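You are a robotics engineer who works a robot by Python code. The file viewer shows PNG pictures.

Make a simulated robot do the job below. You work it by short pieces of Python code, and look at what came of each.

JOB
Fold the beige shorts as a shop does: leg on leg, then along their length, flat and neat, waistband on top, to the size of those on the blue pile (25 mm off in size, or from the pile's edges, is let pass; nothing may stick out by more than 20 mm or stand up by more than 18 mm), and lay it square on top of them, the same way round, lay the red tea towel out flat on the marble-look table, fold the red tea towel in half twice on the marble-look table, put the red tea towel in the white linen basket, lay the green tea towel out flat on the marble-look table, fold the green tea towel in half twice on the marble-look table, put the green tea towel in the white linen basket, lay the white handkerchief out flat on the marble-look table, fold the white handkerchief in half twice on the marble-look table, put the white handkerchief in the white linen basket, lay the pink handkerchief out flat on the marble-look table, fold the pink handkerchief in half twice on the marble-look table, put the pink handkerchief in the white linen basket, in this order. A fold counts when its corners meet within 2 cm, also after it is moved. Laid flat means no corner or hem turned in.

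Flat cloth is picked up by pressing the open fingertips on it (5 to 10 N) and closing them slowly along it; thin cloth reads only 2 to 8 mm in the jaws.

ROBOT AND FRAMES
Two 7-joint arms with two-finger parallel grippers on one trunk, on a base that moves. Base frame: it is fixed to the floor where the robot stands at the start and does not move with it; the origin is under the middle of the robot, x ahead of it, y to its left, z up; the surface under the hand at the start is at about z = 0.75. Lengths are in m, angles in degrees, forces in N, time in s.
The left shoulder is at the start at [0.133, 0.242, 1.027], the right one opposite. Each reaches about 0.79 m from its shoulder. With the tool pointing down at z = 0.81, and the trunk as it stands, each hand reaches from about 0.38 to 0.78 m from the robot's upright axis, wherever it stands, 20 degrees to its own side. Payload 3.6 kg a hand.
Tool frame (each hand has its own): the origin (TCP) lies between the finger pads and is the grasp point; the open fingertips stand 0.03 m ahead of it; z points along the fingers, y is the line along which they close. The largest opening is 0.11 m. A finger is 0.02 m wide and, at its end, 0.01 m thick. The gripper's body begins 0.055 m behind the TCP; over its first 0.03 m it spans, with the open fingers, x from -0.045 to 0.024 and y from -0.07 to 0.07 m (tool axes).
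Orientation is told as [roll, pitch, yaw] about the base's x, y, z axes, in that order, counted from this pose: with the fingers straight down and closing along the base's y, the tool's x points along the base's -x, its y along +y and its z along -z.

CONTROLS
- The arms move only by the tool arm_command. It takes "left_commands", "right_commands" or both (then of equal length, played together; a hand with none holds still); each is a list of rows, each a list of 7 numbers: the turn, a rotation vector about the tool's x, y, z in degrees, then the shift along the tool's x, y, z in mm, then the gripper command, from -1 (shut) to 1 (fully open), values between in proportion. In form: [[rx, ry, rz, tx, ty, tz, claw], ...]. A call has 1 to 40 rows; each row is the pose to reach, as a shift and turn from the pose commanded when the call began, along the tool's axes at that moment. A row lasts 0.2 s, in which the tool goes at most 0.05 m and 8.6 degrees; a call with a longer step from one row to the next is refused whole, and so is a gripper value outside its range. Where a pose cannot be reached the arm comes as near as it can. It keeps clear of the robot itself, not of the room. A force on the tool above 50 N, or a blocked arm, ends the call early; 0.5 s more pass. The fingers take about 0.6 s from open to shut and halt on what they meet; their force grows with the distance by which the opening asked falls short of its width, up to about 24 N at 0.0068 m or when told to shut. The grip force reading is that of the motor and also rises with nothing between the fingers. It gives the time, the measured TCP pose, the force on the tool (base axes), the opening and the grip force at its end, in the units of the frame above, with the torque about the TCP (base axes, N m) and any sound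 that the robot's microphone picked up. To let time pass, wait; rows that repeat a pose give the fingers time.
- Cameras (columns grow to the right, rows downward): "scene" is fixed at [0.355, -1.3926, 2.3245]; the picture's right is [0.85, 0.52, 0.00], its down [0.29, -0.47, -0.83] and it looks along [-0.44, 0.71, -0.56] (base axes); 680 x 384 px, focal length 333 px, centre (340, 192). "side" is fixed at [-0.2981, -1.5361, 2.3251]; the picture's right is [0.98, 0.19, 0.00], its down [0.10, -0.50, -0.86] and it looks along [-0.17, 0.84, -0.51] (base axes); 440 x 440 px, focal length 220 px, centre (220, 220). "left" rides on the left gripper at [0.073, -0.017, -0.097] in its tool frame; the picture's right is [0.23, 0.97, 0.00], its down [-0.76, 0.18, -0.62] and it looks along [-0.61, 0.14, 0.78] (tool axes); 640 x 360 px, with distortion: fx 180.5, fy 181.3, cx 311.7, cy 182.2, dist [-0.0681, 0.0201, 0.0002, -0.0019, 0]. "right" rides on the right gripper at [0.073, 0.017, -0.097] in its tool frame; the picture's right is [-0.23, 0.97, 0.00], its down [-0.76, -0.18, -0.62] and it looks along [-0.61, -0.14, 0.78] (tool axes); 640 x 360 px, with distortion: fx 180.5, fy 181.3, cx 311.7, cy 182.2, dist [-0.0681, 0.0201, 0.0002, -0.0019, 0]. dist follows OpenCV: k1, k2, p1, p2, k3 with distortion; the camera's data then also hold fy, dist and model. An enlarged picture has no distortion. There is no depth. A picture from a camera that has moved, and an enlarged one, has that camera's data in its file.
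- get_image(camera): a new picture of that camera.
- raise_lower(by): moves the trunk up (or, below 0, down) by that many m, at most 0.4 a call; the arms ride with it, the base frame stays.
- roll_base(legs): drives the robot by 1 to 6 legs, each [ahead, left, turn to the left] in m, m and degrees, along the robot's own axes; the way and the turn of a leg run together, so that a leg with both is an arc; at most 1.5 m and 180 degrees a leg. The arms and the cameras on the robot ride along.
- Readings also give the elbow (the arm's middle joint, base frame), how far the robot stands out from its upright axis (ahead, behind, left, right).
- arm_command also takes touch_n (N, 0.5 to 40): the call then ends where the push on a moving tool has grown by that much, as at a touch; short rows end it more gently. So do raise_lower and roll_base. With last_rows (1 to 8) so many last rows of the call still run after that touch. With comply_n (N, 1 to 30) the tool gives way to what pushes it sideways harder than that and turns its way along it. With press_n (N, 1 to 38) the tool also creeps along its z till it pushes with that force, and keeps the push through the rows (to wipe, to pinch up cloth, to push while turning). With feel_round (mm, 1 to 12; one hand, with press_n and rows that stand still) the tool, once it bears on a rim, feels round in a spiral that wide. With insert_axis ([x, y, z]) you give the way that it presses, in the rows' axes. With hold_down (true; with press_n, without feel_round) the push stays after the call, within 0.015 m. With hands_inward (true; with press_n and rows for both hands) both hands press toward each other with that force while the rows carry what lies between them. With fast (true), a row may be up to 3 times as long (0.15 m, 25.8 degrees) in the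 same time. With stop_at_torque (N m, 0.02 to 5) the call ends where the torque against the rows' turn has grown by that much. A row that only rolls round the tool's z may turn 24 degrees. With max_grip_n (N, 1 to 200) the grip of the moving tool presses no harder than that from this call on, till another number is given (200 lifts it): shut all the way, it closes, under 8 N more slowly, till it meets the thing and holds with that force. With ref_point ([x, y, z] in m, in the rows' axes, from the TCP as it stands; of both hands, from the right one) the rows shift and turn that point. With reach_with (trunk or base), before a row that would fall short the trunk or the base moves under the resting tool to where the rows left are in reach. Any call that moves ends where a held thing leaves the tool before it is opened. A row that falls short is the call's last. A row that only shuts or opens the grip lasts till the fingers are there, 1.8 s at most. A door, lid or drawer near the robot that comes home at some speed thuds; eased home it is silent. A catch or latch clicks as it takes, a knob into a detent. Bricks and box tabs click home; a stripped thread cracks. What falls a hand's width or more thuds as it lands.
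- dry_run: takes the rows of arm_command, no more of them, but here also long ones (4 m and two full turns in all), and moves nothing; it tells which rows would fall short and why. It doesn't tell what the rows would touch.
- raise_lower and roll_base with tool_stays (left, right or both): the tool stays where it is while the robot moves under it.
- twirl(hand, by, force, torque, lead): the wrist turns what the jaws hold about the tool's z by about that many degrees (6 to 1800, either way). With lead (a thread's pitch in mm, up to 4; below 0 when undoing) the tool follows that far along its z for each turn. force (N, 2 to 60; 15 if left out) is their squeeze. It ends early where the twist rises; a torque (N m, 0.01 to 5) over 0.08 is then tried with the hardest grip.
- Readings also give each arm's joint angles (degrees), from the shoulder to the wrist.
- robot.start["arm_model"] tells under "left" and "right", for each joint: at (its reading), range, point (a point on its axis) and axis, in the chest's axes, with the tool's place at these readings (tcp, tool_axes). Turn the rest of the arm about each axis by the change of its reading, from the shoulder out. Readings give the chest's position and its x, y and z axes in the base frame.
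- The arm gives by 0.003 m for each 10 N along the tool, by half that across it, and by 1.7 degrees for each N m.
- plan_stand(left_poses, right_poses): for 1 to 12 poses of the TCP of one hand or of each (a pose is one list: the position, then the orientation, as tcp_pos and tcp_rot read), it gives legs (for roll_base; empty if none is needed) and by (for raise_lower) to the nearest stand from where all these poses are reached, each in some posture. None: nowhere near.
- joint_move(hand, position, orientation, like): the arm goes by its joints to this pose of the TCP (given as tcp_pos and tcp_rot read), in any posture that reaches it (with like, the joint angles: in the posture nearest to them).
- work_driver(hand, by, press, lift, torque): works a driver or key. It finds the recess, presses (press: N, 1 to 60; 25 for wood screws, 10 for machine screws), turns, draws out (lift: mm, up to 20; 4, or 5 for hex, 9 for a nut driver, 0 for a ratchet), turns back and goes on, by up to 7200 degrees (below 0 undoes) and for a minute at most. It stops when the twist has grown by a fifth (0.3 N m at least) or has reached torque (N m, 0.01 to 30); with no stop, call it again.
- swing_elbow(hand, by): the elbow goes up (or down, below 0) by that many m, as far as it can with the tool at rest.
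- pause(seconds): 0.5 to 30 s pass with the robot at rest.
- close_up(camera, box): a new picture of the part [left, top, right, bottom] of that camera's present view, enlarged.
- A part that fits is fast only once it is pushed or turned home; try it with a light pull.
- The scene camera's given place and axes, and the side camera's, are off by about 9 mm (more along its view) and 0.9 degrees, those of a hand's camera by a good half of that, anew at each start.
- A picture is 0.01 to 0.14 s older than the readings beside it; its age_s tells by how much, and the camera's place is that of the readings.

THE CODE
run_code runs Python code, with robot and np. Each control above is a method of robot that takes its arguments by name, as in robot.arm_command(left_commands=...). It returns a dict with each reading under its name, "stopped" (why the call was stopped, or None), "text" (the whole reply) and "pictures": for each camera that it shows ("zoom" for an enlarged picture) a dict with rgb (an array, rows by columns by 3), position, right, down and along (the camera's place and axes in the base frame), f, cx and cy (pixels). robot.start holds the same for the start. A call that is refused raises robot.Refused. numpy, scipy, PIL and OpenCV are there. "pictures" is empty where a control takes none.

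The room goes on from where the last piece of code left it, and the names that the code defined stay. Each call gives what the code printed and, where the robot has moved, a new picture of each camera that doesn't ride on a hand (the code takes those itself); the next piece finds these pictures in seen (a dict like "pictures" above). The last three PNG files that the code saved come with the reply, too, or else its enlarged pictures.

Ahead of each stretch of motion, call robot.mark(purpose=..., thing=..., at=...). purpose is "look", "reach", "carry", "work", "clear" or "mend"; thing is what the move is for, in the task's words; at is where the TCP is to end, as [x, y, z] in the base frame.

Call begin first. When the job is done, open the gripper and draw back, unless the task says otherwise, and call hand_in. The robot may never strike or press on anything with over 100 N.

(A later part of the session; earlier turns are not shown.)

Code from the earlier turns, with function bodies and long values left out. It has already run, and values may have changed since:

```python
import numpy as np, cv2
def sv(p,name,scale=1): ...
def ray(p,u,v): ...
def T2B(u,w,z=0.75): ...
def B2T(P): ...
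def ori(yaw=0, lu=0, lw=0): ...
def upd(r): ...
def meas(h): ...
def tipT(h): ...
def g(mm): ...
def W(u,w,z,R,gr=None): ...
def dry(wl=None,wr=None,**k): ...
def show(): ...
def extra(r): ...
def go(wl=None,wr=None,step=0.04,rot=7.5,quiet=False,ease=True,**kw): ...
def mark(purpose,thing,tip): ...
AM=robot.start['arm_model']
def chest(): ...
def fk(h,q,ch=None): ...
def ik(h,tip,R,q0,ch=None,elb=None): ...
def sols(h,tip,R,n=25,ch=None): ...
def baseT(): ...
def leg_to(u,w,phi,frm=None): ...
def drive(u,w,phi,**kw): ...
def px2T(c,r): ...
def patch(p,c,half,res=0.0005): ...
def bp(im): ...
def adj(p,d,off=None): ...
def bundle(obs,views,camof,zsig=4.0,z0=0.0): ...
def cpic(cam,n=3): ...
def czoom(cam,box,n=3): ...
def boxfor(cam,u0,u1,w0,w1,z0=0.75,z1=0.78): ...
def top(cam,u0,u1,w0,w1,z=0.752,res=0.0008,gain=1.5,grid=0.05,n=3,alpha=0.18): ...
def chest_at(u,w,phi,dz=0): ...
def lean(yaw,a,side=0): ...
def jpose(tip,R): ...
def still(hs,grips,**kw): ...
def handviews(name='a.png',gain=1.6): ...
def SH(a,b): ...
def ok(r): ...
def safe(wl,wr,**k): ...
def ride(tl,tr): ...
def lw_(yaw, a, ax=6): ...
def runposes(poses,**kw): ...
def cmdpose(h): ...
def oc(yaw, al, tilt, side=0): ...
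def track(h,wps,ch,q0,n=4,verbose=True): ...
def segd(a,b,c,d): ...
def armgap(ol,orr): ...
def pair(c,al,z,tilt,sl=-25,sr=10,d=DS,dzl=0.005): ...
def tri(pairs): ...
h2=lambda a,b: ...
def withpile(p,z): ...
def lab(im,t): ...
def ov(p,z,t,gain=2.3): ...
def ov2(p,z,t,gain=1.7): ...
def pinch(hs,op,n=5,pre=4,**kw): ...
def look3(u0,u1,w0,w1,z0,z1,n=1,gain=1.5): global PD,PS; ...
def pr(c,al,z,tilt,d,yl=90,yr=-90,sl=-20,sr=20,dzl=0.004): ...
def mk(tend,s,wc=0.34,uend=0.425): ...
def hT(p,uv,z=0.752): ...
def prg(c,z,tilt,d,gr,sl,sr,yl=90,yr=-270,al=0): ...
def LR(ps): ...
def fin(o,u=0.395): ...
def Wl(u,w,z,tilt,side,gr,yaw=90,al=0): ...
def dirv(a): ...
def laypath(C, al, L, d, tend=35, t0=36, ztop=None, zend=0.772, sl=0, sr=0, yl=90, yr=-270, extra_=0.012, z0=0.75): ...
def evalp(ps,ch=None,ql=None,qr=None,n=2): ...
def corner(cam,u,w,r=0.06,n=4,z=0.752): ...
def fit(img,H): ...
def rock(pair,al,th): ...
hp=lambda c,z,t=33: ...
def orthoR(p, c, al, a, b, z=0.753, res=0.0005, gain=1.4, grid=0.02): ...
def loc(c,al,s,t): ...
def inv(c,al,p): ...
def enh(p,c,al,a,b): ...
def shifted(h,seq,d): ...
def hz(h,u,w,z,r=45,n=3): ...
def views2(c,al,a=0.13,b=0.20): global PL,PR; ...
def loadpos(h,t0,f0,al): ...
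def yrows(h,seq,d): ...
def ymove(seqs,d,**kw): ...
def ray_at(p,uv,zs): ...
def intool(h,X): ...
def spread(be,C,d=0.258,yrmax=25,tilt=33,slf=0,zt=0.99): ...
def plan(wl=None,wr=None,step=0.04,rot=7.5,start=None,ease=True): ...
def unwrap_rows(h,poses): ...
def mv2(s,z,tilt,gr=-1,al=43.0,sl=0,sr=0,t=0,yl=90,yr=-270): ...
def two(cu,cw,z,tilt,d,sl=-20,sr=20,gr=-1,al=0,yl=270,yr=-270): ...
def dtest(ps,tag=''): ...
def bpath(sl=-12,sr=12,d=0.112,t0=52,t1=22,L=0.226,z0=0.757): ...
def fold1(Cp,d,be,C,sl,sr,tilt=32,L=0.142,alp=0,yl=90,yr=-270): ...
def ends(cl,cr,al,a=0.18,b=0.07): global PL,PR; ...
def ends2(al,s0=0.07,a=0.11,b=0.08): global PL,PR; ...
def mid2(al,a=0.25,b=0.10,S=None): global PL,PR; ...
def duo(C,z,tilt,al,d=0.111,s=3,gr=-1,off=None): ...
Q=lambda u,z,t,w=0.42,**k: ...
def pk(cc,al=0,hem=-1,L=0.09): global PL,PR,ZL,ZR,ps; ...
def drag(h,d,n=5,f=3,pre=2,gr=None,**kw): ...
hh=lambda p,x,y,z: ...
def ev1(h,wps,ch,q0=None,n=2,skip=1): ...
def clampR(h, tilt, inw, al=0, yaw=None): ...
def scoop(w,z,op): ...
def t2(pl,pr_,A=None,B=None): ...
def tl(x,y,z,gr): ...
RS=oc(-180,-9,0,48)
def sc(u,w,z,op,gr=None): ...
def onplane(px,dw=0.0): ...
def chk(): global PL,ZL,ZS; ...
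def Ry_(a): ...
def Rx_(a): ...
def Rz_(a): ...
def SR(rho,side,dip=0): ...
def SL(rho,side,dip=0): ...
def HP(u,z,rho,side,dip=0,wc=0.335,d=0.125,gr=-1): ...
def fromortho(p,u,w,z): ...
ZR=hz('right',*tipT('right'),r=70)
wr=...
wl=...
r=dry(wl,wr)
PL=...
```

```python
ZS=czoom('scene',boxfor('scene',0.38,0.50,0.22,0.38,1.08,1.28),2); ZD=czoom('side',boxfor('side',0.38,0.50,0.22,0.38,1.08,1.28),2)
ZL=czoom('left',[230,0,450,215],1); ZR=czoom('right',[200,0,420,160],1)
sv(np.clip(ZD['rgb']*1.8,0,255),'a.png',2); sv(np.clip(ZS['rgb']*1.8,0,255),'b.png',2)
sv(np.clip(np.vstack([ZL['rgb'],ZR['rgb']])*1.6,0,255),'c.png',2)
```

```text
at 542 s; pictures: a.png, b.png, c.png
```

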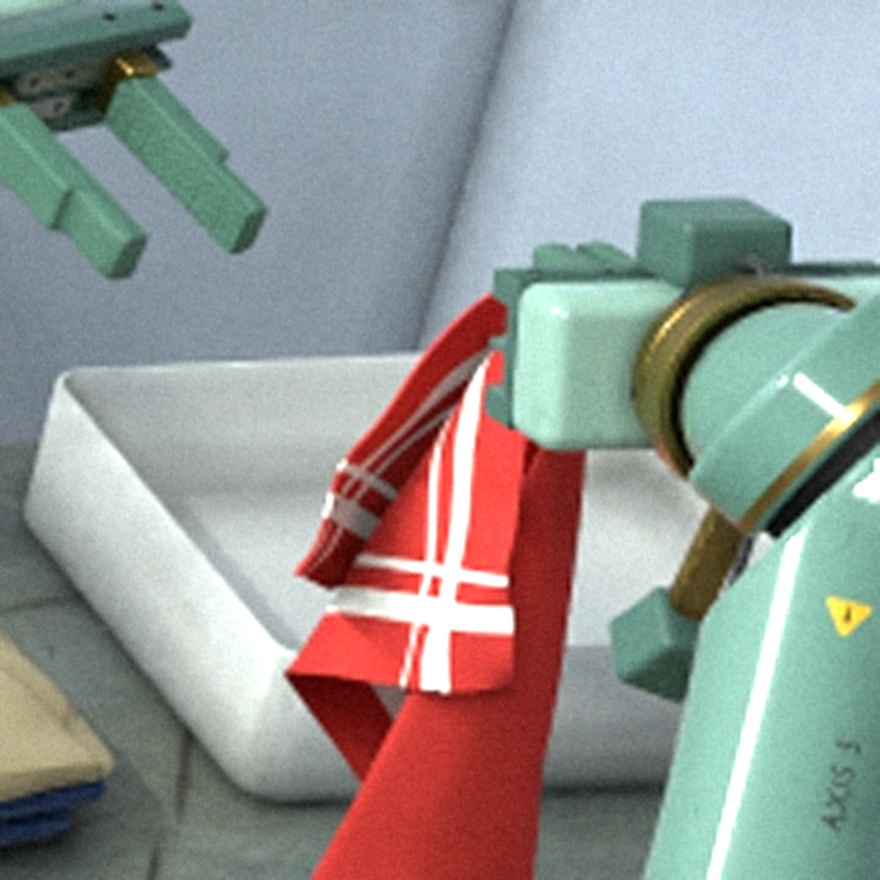

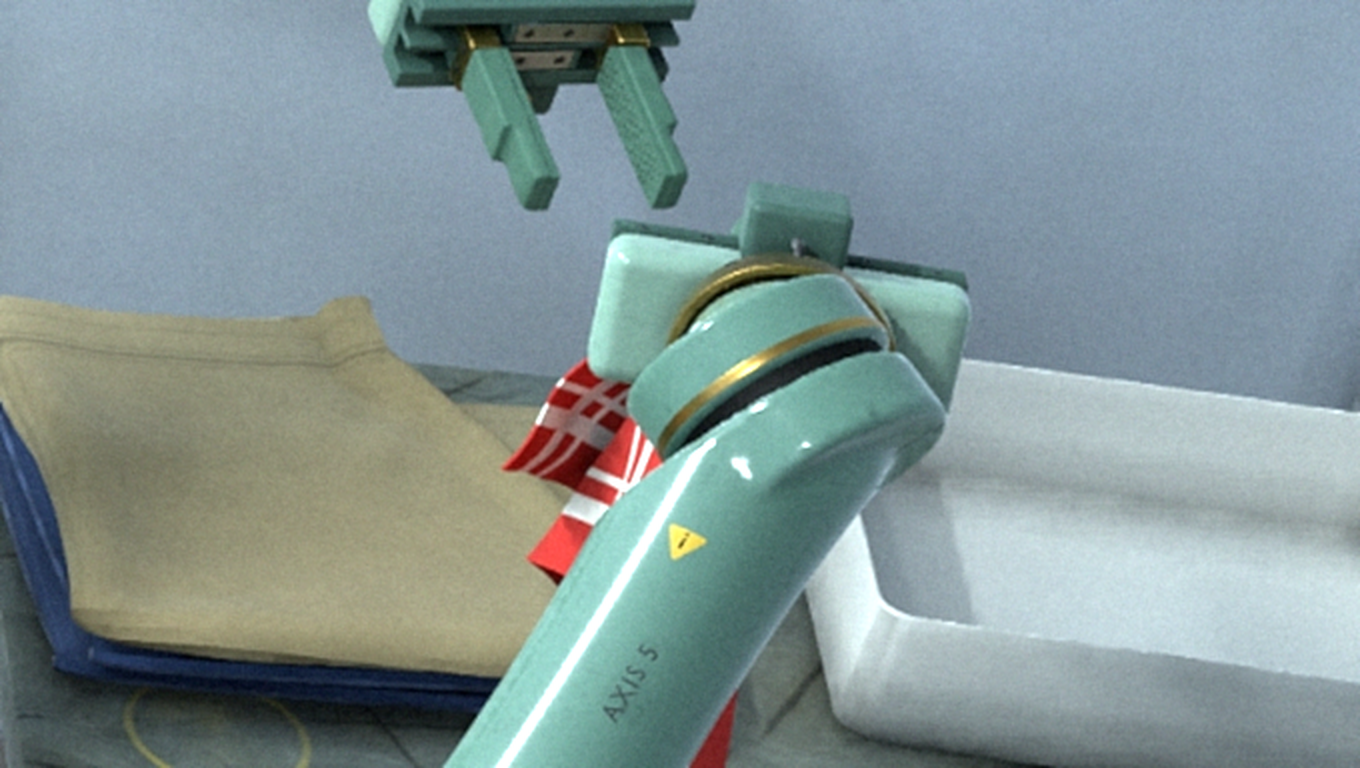

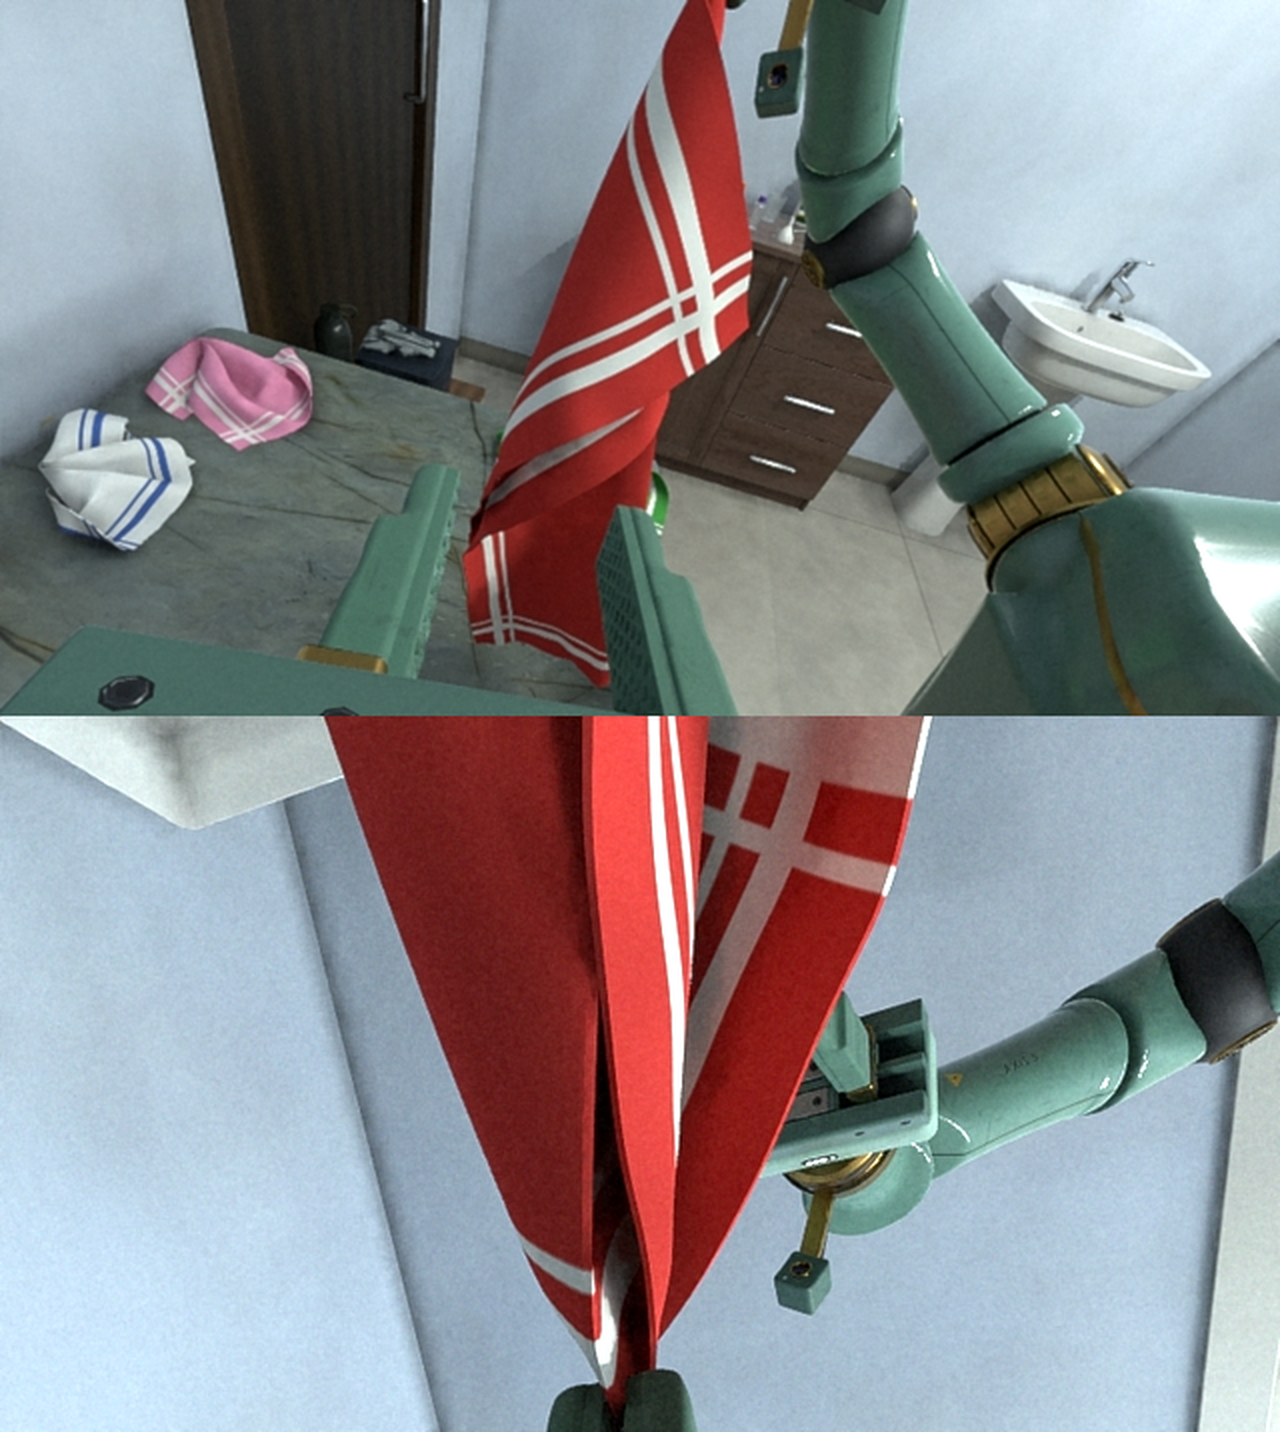

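```python
ZS=czoom('scene',boxfor('scene',0.38,0.54,0.18,0.36,0.78,0.90),2)
ZL=czoom('left',[270,150,350,215],2)
sv(np.clip(ZS['rgb']*1.8,0,255),'a.png',2); sv(np.clip(ZL['rgb']*1.8,0,255),'b.png',2)
ZD=czoom('side',boxfor('side',0.38,0.54,0.18,0.36,0.78,0.90),2); sv(np.clip(ZD['rgb']*1.8,0,255),'c.png',1.5)
```

```text
at 542 s; pictures: a.png, b.png, c.png
```

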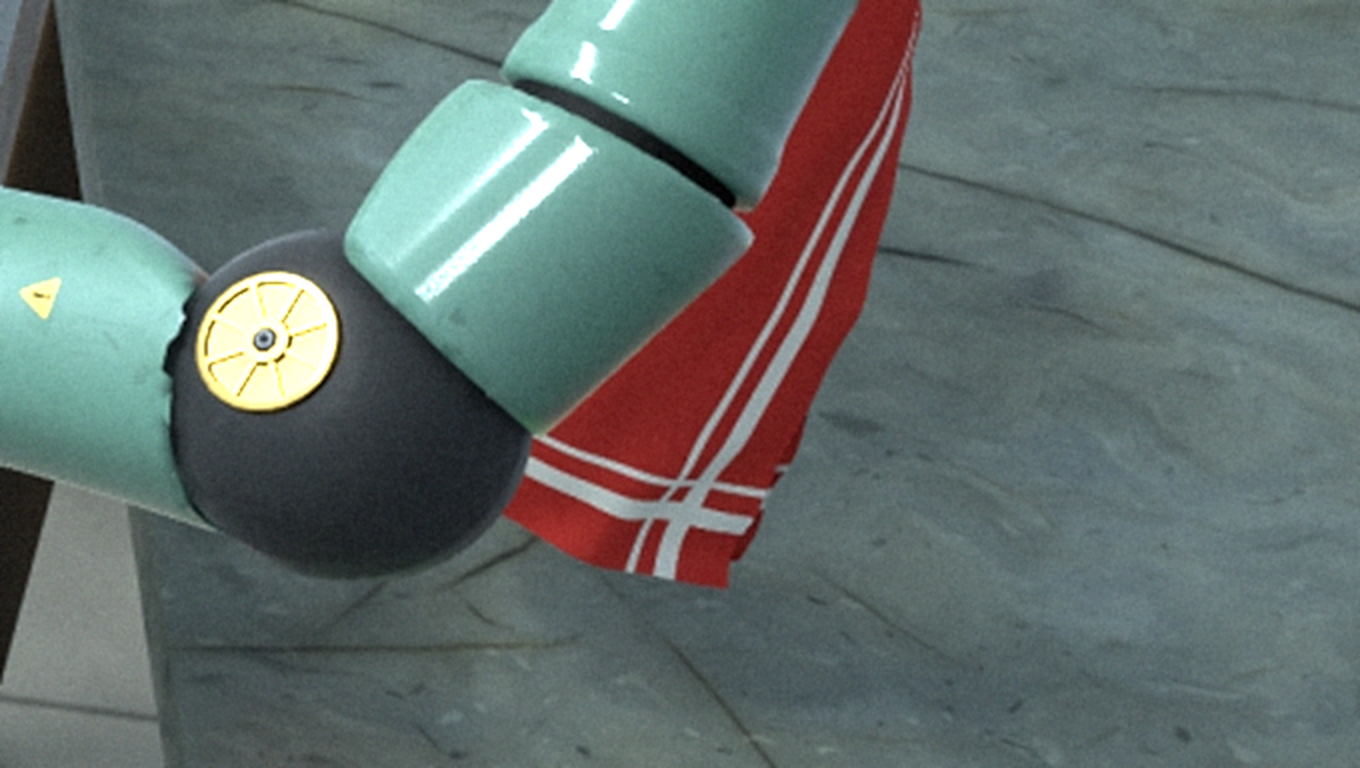

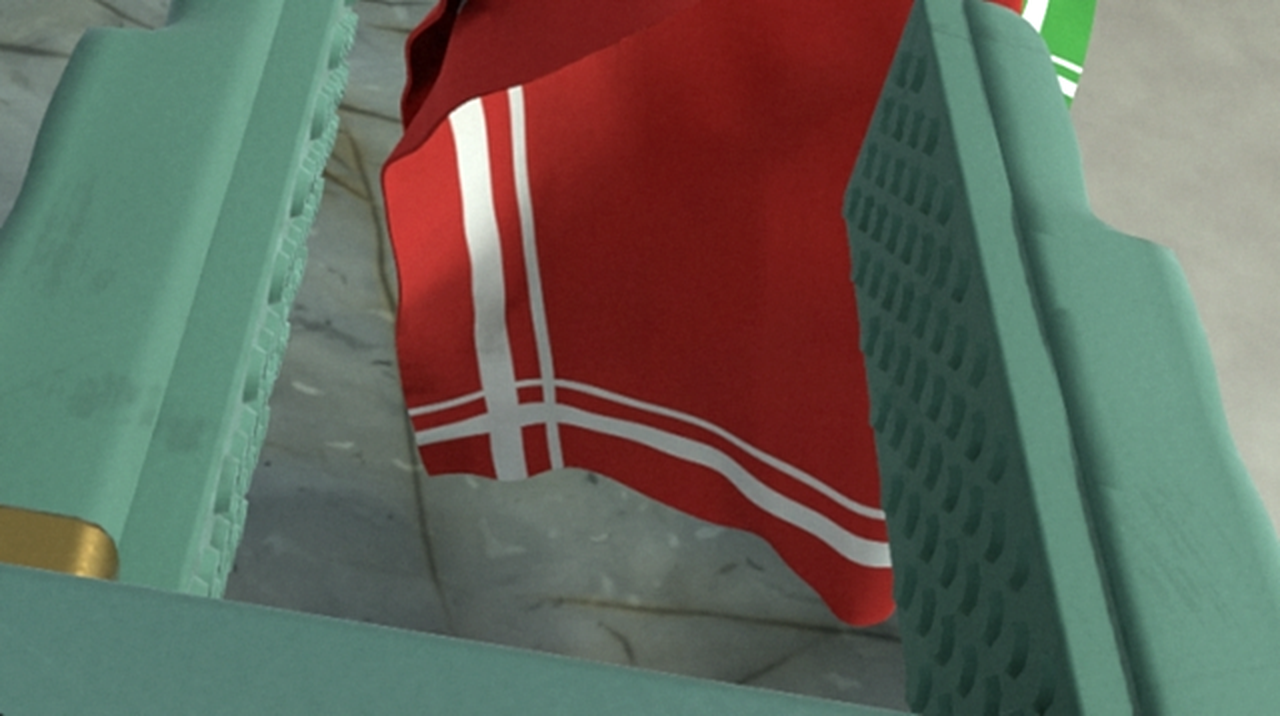

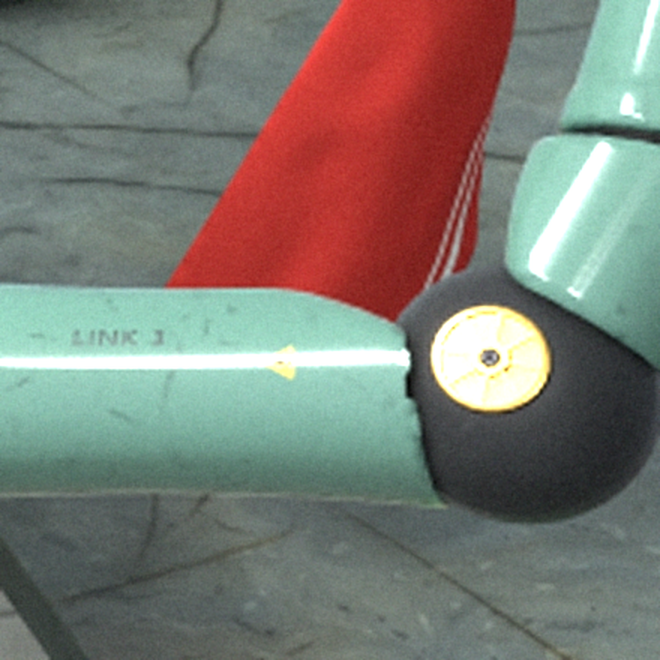

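```python
print('outer corner',tri([(ZL,h2(428,474)),(ZS,h2(740,561))]),tri([(ZL,h2(428,474)),(ZS,h2(727,587))]))
print('wide at hem',tri([(ZL,h2(512,479)),(ZS,h2(665,578))]))
print('cross',tri([(ZL,h2(503,420)),(ZS,h2(686,514))]))
o=B2T(ZL['position']); d=B2T(ray(ZL,*h2(865,622))); G=tipT('right')
for t in np.arange(0.46,0.56,0.02): P=o+t*d; print(np.round(P,3),round(np.linalg.norm(P-G),3))
```

```text
outer corner (array([0.4864, 0.2305, 0.7987]), array([3., 3.])) (array([0.4853, 0.2256, 0.7911]), array([1.2, 1.2]))
wide at hem (array([0.4626, 0.2213, 0.7954]), array([2.7, 2.7]))
cross (array([0.4662, 0.2234, 0.8228]), array([0.4, 0.4]))
[0.369 0.309 0.9  ] 0.38
[0.366 0.297 0.884] 0.396
[0.363 0.286 0.868] 0.411
[0.36  0.274 0.851] 0.428
[0.357 0.263 0.835] 0.444
[0.354 0.252 0.819] 0.461
at 542 s; pictures: none, as the robot has not moved
```

```python
print(AM['left']['range'])
def HL(hd,rho=90,dip=0): # left: fingers level along heading hd, camera up at rho=90
    return Rz_(hd+90)@SL(rho,90,dip)
def HR(hd,rho=90,dip=0): return Rz_(hd-90)@SR(rho,90,dip)
for hd,c in [(-135,(0.428,0.305,0.93)),(-125,(0.428,0.33,0.93)),(-145,(0.40,0.33,0.93))]:
    e=dirv(hd); c=np.array(c)
    wl=[W(0.47,0.47,1.05,HL(-100,90,6),g(50)),W(*(c-np.r_[e*0.06,0]),HL(hd,90,0),g(50)),W(*(c+np.r_[e*0.015,0]),HL(hd,90,0),g(50))]
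    wr=[W(0.42,0.29,1.34,HR(88,90,14),-1),W(0.38,0.33,1.40,HR(100,90,10),-1),W(0.38,0.33,1.40,HR(100,90,10),-1)]
    r=dry(wl,wr); ev1('left',wl,chest()); ev1('right',wr,chest())
```

```text
[[-66.0, 170.0], [-23.0, 147.0], [-147.0, 147.0], [2.0, 144.0], [-164.0, 164.0], [-164.0, 164.0], [-172.0, 172.0]]
dry 11 rows: every row is in reach
   left e0.002/0 marg [47, 25, 43, 17, 84, 3, 1] last q [91, 12, -74, 53, -61, 118, -130] elb [0.33 0.61 0.94]
   right e0.000/0 marg [28, 42, 86, 50, 102, 71, 42] last q [142, 19, -57, 52, -58, 93, 122] elb [0.27 0.01 1.21]
dry 10 rows: every row is in reach
   left e0.000/0 marg [47, 46, 43, 51, 130, 47, 28] last q [105, 24, -102, 69, -25, 95, -133] elb [0.33 0.68 1.  ]
   right e0.000/0 marg [28, 42, 86, 50, 102, 71, 42] last q [142, 19, -57, 52, -58, 93, 122] elb [0.27 0.01 1.21]
dry 12 rows: left hand would fall short: row 9, 10 (row 9: joint 6, 7 at its end (1 is at the shoulder); short by 0.006 m and 2.0 degrees; another posture of the arm reaches the last pose; with reach_with the robot looks for a place from which the rows are in reach)
   left e0.009/3 marg [47, 31, 43, 29, 77, 1, 1] last q [91, 13, -74, 56, -69, 131, -138] elb [0.33 0.62 0.94]
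   right e0.000/0 marg [28, 42, 86, 50, 102, 71, 42] last q [142, 19, -57, 52, -58, 93, 122] elb [0.27 0.01 1.21]
at 542 s; pictures: scene, side
```

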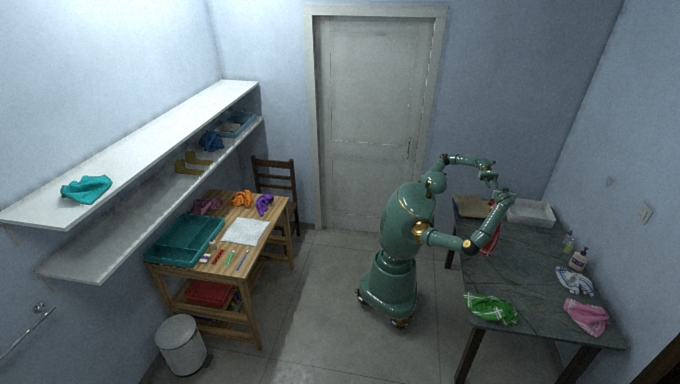

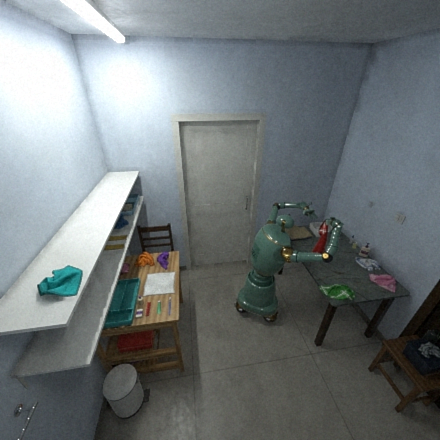

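```python
c=np.array([0.404,0.322,0.925]); e=dirv(-122)
wl=[W(0.47,0.47,1.06,HL(-98,90,6),g(50)),W(0.46,0.43,0.97,HL(-115,90,2),g(50)),W(*(c-np.r_[e*0.065,0]),HL(-122,90,0),g(50))]
wr=[W(0.42,0.29,1.33,HR(90,90,14),-1),W(0.375,0.32,1.375,HR(108,90,9),-1),W(0.35,0.33,1.39,HR(120,90,6),-1)]
r=dry(wl,wr)
if ok(r):
    mark('mend','red tea towel, bottom corners',tuple(c))
    go(wl,wr,step=0.025,rot=5)
    robot.pause(seconds=2.0)
    PL=cpic('left',1); sv(np.clip(PL['rgb']*1.5,0,255),'c.png',1.5)
    ZL=hz('left',*c,r=70,n=1); sv(np.clip(ZL['rgb']*1.8,0,255),'a.png',2)
    ZS=czoom('scene',boxfor('scene',0.27,0.47,0.22,0.42,0.88,1.02),2); sv(np.clip(ZS['rgb']*1.8,0,255),'b.png',2)
```

```text
dry 9 rows: every row is in reach
  >> left joints allow a turn about the tool's z of: [40.0, -330.0] | right joints allow a turn about the tool's z of: [70.0, -280.0]
left tip [0.4375 0.3771 0.9244] rot [21.3, 90.0, 99.2] F [1.7, -1.2, -2.8] w 0.0505 gf 0.0 elb [0.315 0.711 0.999] q [103.8, 30.8, -102.0, 68.1, -28.8, 101.9, -136.4]
right tip [0.3504 0.3308 1.3896] rot [1.5, -83.8, 138.5] F [-0.5, 0.2, -1.2] w 0.0024 gf 23.8 elb [0.291 0.048 1.197] q [138.5, 12.4, -54.6, 44.1, -52.4, 109.2, 105.0]
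t 544.9 base [-0.099  0.335] -0.4 chest [0.014 0.336 1.034] stopped None
at 548 s; pictures: scene, side, c.png, a.png, b.png
```

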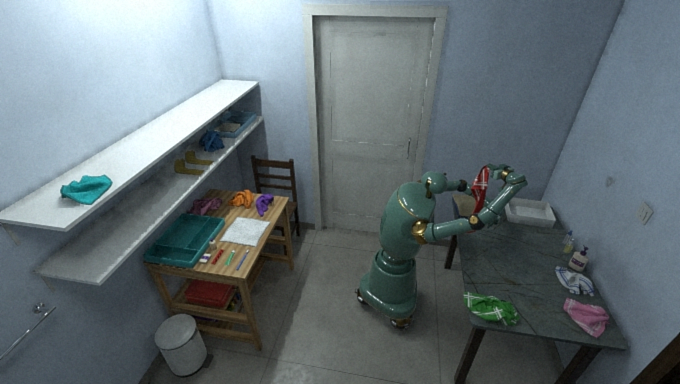

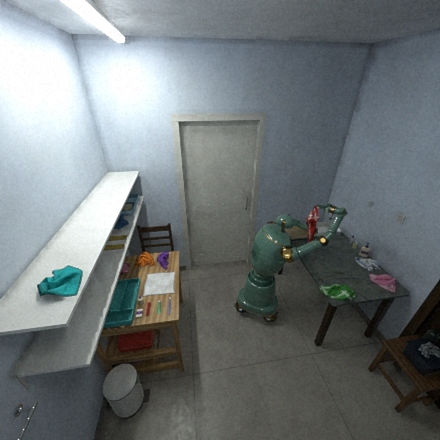

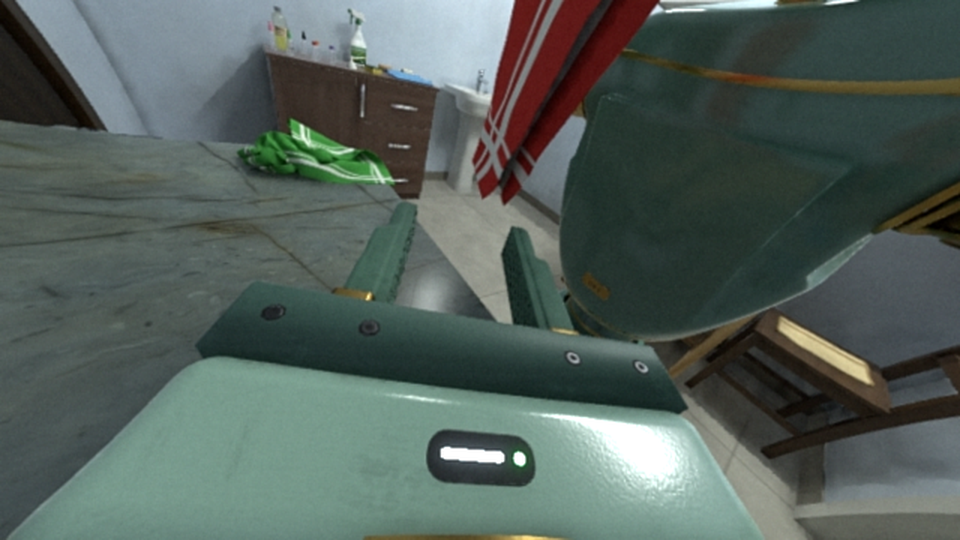

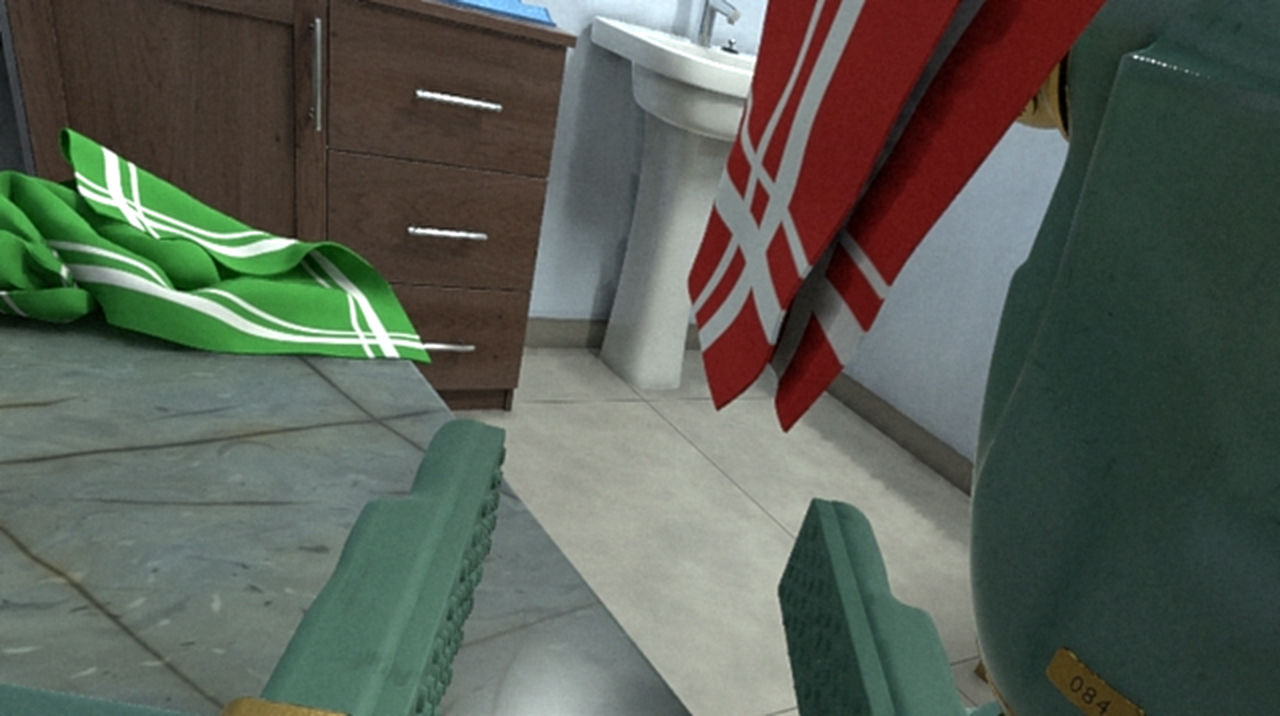

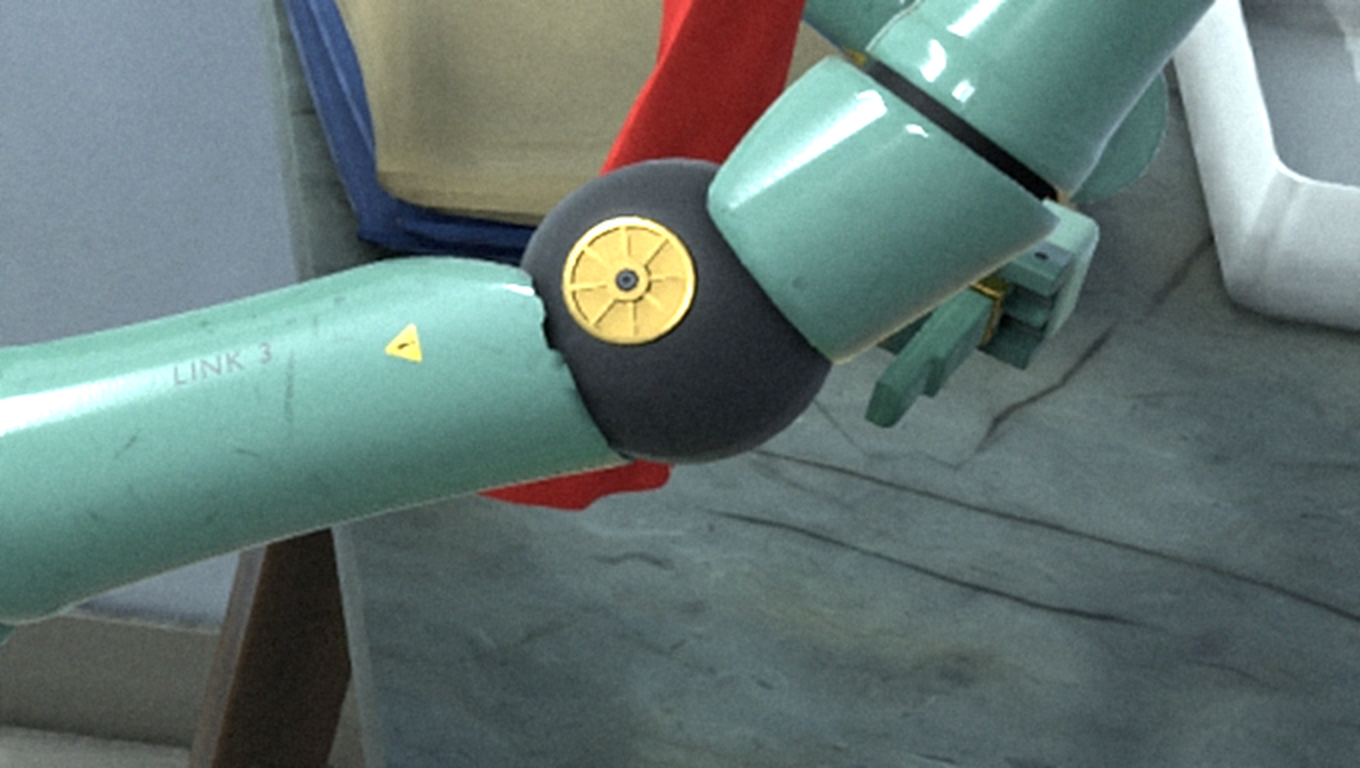

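```python
ZD=czoom('side',boxfor('side',0.27,0.47,0.22,0.42,0.88,1.02),2); sv(np.clip(ZD['rgb']*1.8,0,255),'b.png',2)
ZL=hz('left',0.39,0.315,0.94,r=50,n=1); sv(np.clip(ZL['rgb']*1.8,0,255),'a.png',2)
ZS=czoom('scene',boxfor('scene',0.27,0.47,0.22,0.42,0.88,1.02),1); sv(np.clip(ZS['rgb']*1.8,0,255),'c.png',2)
```

```text
at 548 s; pictures: b.png, a.png, c.png
```

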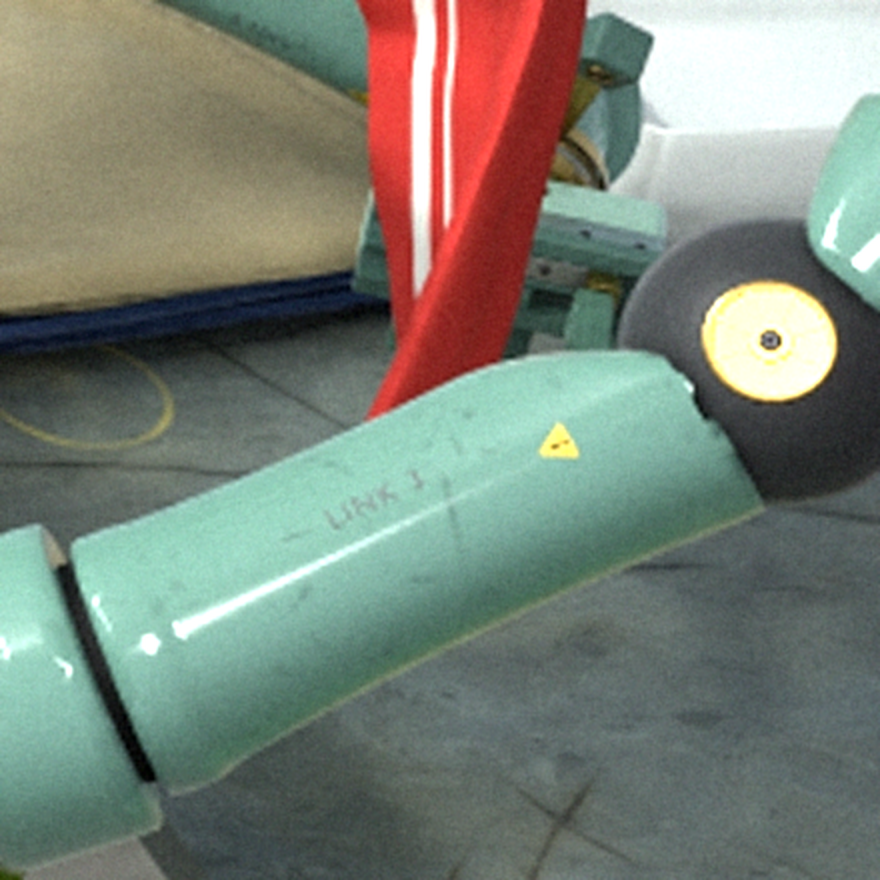

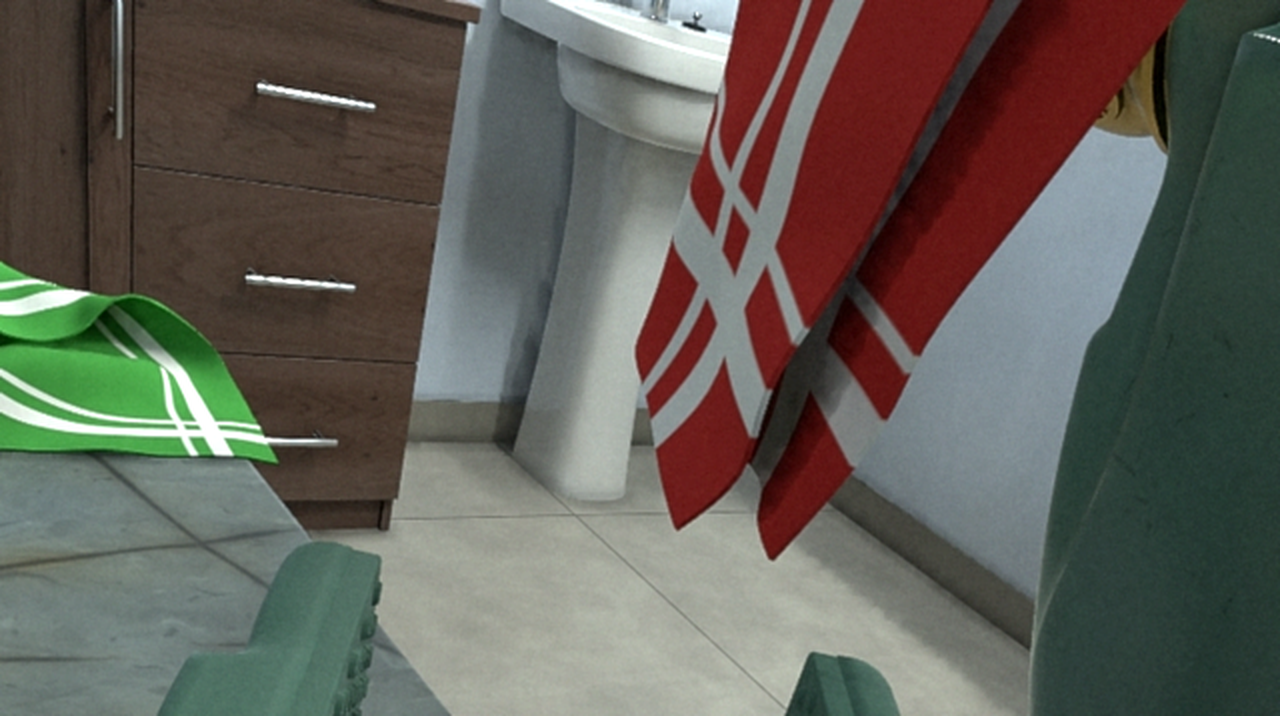

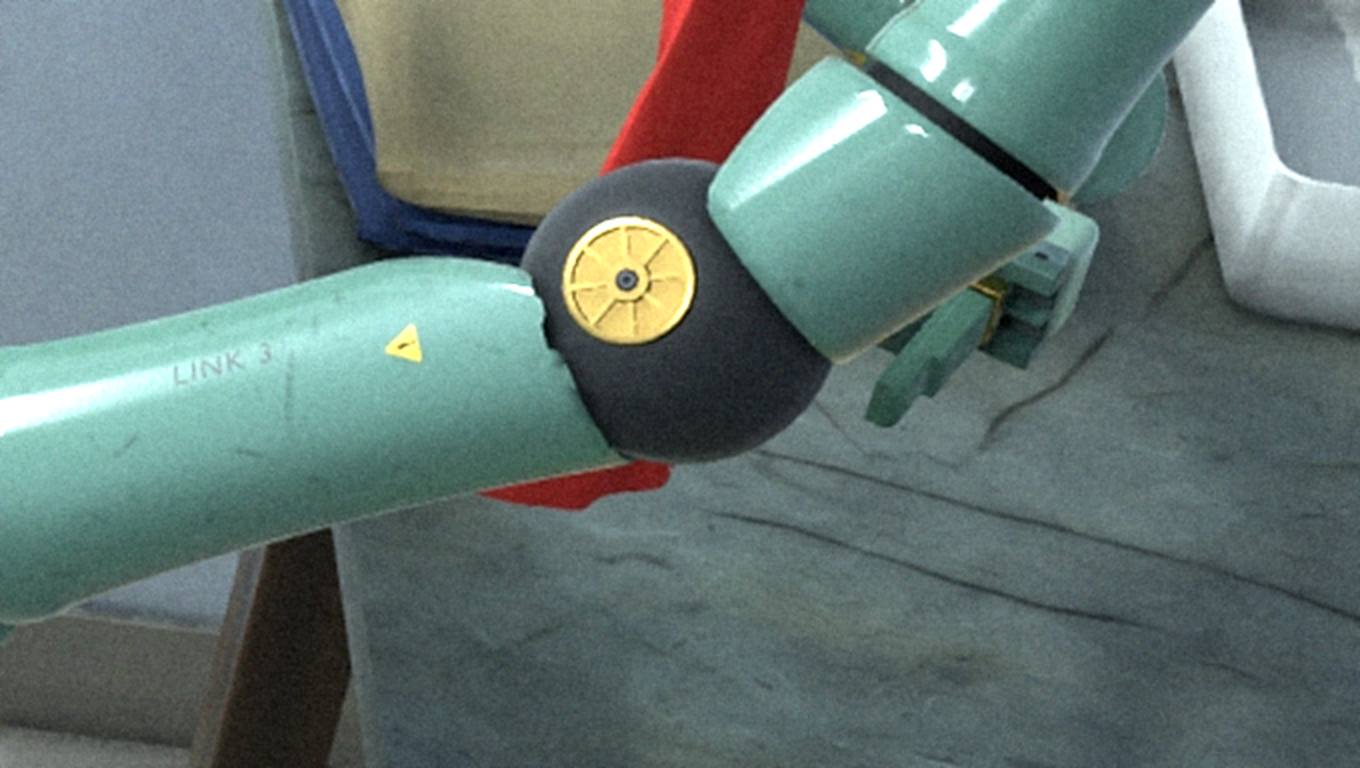

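```python
o=B2T(ZL['position']); G=tipT('right'); Rm=meas('left')[1]; tl0=T2B(*tipT('left'))
for n,px in (('A',(677,529)),('B',(773,559))):
    d=B2T(ray(ZL,*h2(*px)))
    for t in (0.17,0.185,0.20,0.215,0.23): P=o+t*d; print(n,t,np.round(P,3),round(np.linalg.norm(P-G),3),np.round(Rm.T@(T2B(*P)-tl0)*1000))
print(tri([(ZL,h2(677,529)),(ZS,h2(668,480))]),tri([(ZL,h2(637,352)),(ZS,h2(582,508))]))
# stripe scale along side edge (about vertical): corner, wide lo 22, wide hi 30.5, thin 39.5
for n,pts in (('A',[(677,529),(757,436),(770,388),(803,335)]),('B',[(773,559),(852,468),(886,417),(914,364)])):
    ds=[B2T(ray(ZL,*h2(*p))) for p in pts]
    print(n,[np.round(d/np.hypot(d[0],d[1]),3) for d in ds])
```

```text
A 0.17 [0.413 0.361 0.937] 0.458 [12. 12. 27.]
A 0.185 [0.404 0.351 0.931] 0.462 [ 7. 14. 40.]
A 0.2 [0.395 0.34  0.925] 0.466 [ 1. 17. 54.]
A 0.215 [0.385 0.33  0.92 ] 0.471 [-5. 19. 68.]
A 0.23 [0.376 0.319 0.914] 0.476 [-10.  21.  82.]
B 0.17 [0.403 0.37  0.937] 0.458 [12. 25. 24.]
B 0.185 [0.393 0.361 0.931] 0.461 [ 7. 29. 37.]
B 0.2 [0.383 0.351 0.926] 0.466 [ 1. 32. 51.]
B 0.215 [0.373 0.341 0.92 ] 0.47 [-4. 36. 64.]
B 0.23 [0.363 0.332 0.915] 0.475 [-10.  39.  78.]
(array([0.3784, 0.3143, 0.9112]), array([5.5, 5.5])) (array([0.3471, 0.2643, 0.9266]), array([4.5, 4.5]))
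A [array([-0.664, -0.748, -0.401]), array([-0.693, -0.721, -0.307]), array([-0.691, -0.723, -0.269]), array([-0.699, -0.715, -0.225])]
B [array([-0.725, -0.689, -0.4  ]), array([-0.748, -0.664, -0.307]), array([-0.755, -0.656, -0.262]), array([-0.758, -0.652, -0.22 ])]
at 548 s; pictures: none, as the robot has not moved
```

```python
t0=tipT('left'); Rm=meas('left')[1]; Rl=HL(-122,90,0)
go([tl(0,24,35,g(50)),tl(0,30,72,g(50))],None,step=0.02)
ZLa=ZL
ZL=hz('left',0.37,0.325,0.925,r=55,n=1); sv(np.clip(ZL['rgb']*1.8,0,255),'a.png',2)
```

```text
>> left joints allow a turn about the tool's z of: [60.0, -330.0]
left tip [0.3752 0.3322 0.9236] rot [18.8, 89.8, 96.8] F [1.8, -1.1, -2.9] w 0.0505 gf 0.1 elb [0.308 0.729 1.004] q [105.2, 34.4, -103.6, 88.3, -19.2, 80.4, -129.6]
right tip [0.3506 0.3308 1.3899] rot [1.8, -83.8, 138.2] F [-0.1, 0.1, -1.3] w 0.0024 gf 23.4 elb [0.291 0.05  1.198] q [138.8, 12.3, -54.6, 43.6, -52.5, 109.5, 104.9]
t 549.4 base [-0.099  0.335] -0.4 chest [0.015 0.336 1.033] stopped None
at 550 s; pictures: scene, side, a.png
```

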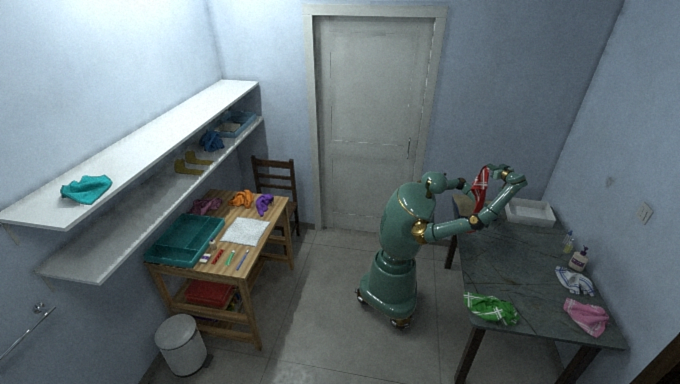

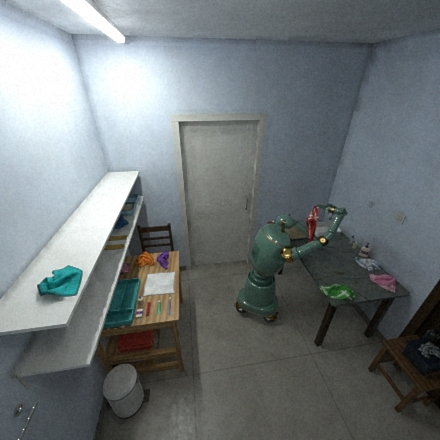

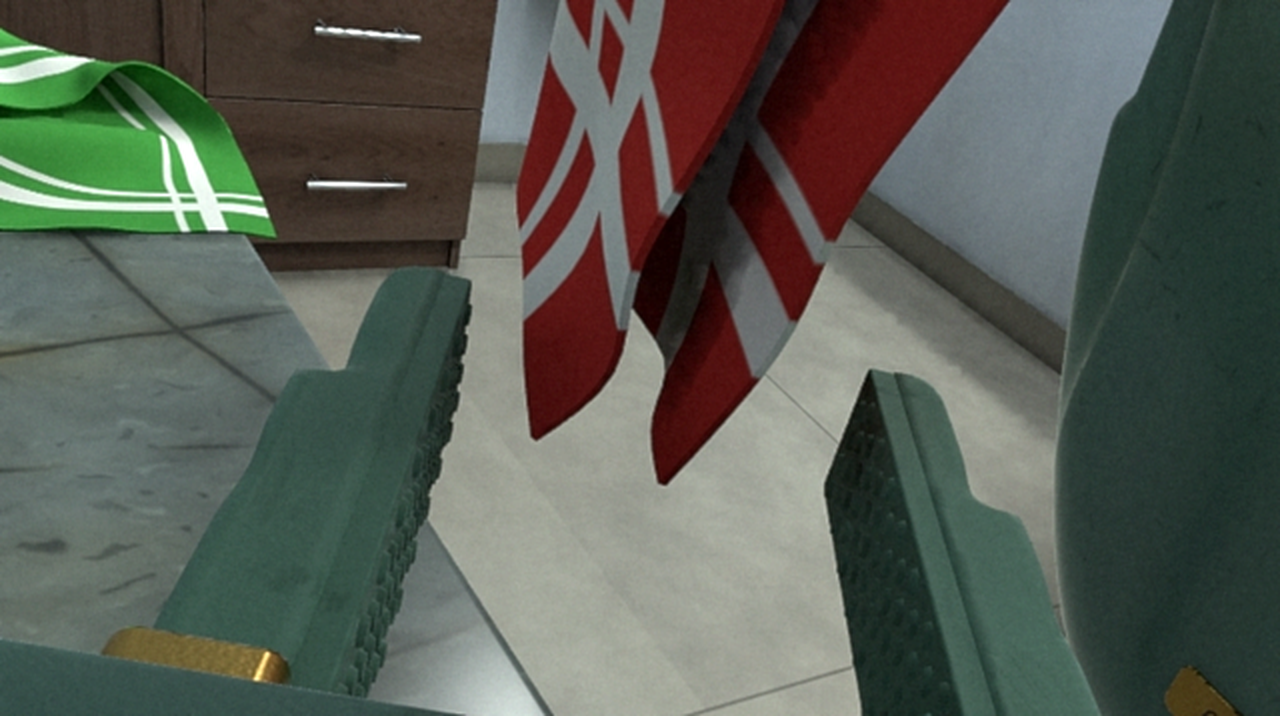

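```python
Rm2=meas('left')[1]; tl1=T2B(*tipT('left'))
for n,a,b in (('A',(677,529),(535,439)),('B',(773,559),(663,485)),('A wide lo',(757,436),(622,330)),('B wide lo',(852,468),(757,378)),('A thin',(803,335),(672,208)),('B thin',(914,364),(829,252)),('A hem wide',(655,448),(524,320)),('A hem thin',(645,393),(522,243))):
    X,er=t2(a,b,ZLa,ZL); print(n,X,er,np.round(Rm2.T@(T2B(*X)-tl1)*1000,1))
```

```text
A [0.3909 0.3353 0.9233] [0.6 0.6] [ -0.3 -11.7 -11. ]
B [0.3802 0.3477 0.924 ] [0.4 0.4] [  0.3   4.  -15.8]
A wide lo [0.3876 0.3428 0.9423] [0.6 0.6] [ 18.7  -4.9 -15.7]
B wide lo [0.376  0.3528 0.9416] [0.3 0.3] [ 17.9  10.3 -18. ]
A thin [0.3881 0.3463 0.9581] [0.2 0.2] [ 34.4  -3.4 -18.9]
B thin [0.3771 0.3578 0.9591] [0.3 0.3] [ 35.4  12.  -22.9]
A hem wide [0.3843 0.3166 0.9285] [0.4 0.4] [  4.9 -16.    8.4]
A hem thin [0.3791 0.3038 0.9328] [0.3 0.3] [  9.3 -18.3  22. ]
at 550 s; pictures: none, as the robot has not moved
```

```python
go([tl(5,27,78,g(30))],None,step=0.004,quiet=True)
still(['left'],[g(20),g(13),-1,-1]); show()
ZL=hz('left',*tipT('left'),r=55,n=1); sv(np.clip(ZL['rgb']*1.8,0,255),'a.png',2)
tL=tipT('left')
wl=[W(0.365,0.36,0.98,HL(-110,70,0),-1),W(0.36,0.385,1.06,HL(-98,25,0),-1),W(0.38,0.40,1.15,HL(-88,-25,0),-1),W(0.42,0.40,1.23,HL(-80,-70,4),-1),W(0.45,0.40,1.28,HL(-78,-90,8),-1)]
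wr=[W(0.40,0.31,1.36,HR(108,90,9),-1),W(0.47,0.285,1.27,HR(92,80,14),-1),W(0.52,0.265,1.15,HR(80,60,18),-1),W(0.53,0.26,1.04,HR(78,40,22),-1),W(0.51,0.27,0.97,HR(78,30,25),-1)]
print(np.round(B2T(HL(-88,0,0)[:,0]),2),np.round(B2T(HL(-88,-90,0)[:,0]),2))
r=dry(wl,wr); o=ev1('left',wl,chest()); o=ev1('right',wr,chest())
```

```text
>> left joints allow a turn about the tool's z of: [70.0, -330.0]
  >> left_mean force: [1.92, -1.27, -2.88] | right_mean force: [-0.2, 0.08, -1.35] | left joints allow a turn about the tool's z of: [70.0, -330.0]
left tip [0.3727 0.3253 0.9288] rot [167.0, 89.8, -115.0] F [1.9, -1.2, -2.9] w 0.0027 gf 23.7 elb [0.309 0.726 1.003] q [105.0, 33.9, -102.8, 89.0, -18.4, 79.0, -128.6]
right tip [0.3507 0.3308 1.3899] rot [1.7, -83.8, 138.2] F [-0.2, 0.1, -1.4] w 0.0024 gf 24.3 elb [0.291 0.05  1.198] q [138.8, 12.3, -54.6, 43.7, -52.5, 109.4, 104.9]
t 552.7 base [-0.099  0.335] -0.4 chest [0.015 0.336 1.033] stopped None
[-1.   -0.03  0.  ] [-0.  0. -1.]
dry 26 rows: left hand would fall short: row 21, 22, 23, 24, 25, 26 (row 21: joint 7 at its end (1 is at the shoulder); short by 0.008 m and 4.0 degrees; another posture of the arm reaches the last pose; with reach_with the robot looks for a place from which the rows are in reach)
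   left e0.028/18 marg [45, 61, 51, 26, 74, 94, 1] last q [125, 48, -60, 109, -90, 43, -171] elb [0.25 0.79 1.1 ]
   right e0.000/0 marg [34, 42, 82, 46, 86, 61, 64] last q [95, 46, -65, 98, -78, 59, 66] elb [ 0.26 -0.11  0.99]
at 553 s; pictures: scene, side, a.png
```

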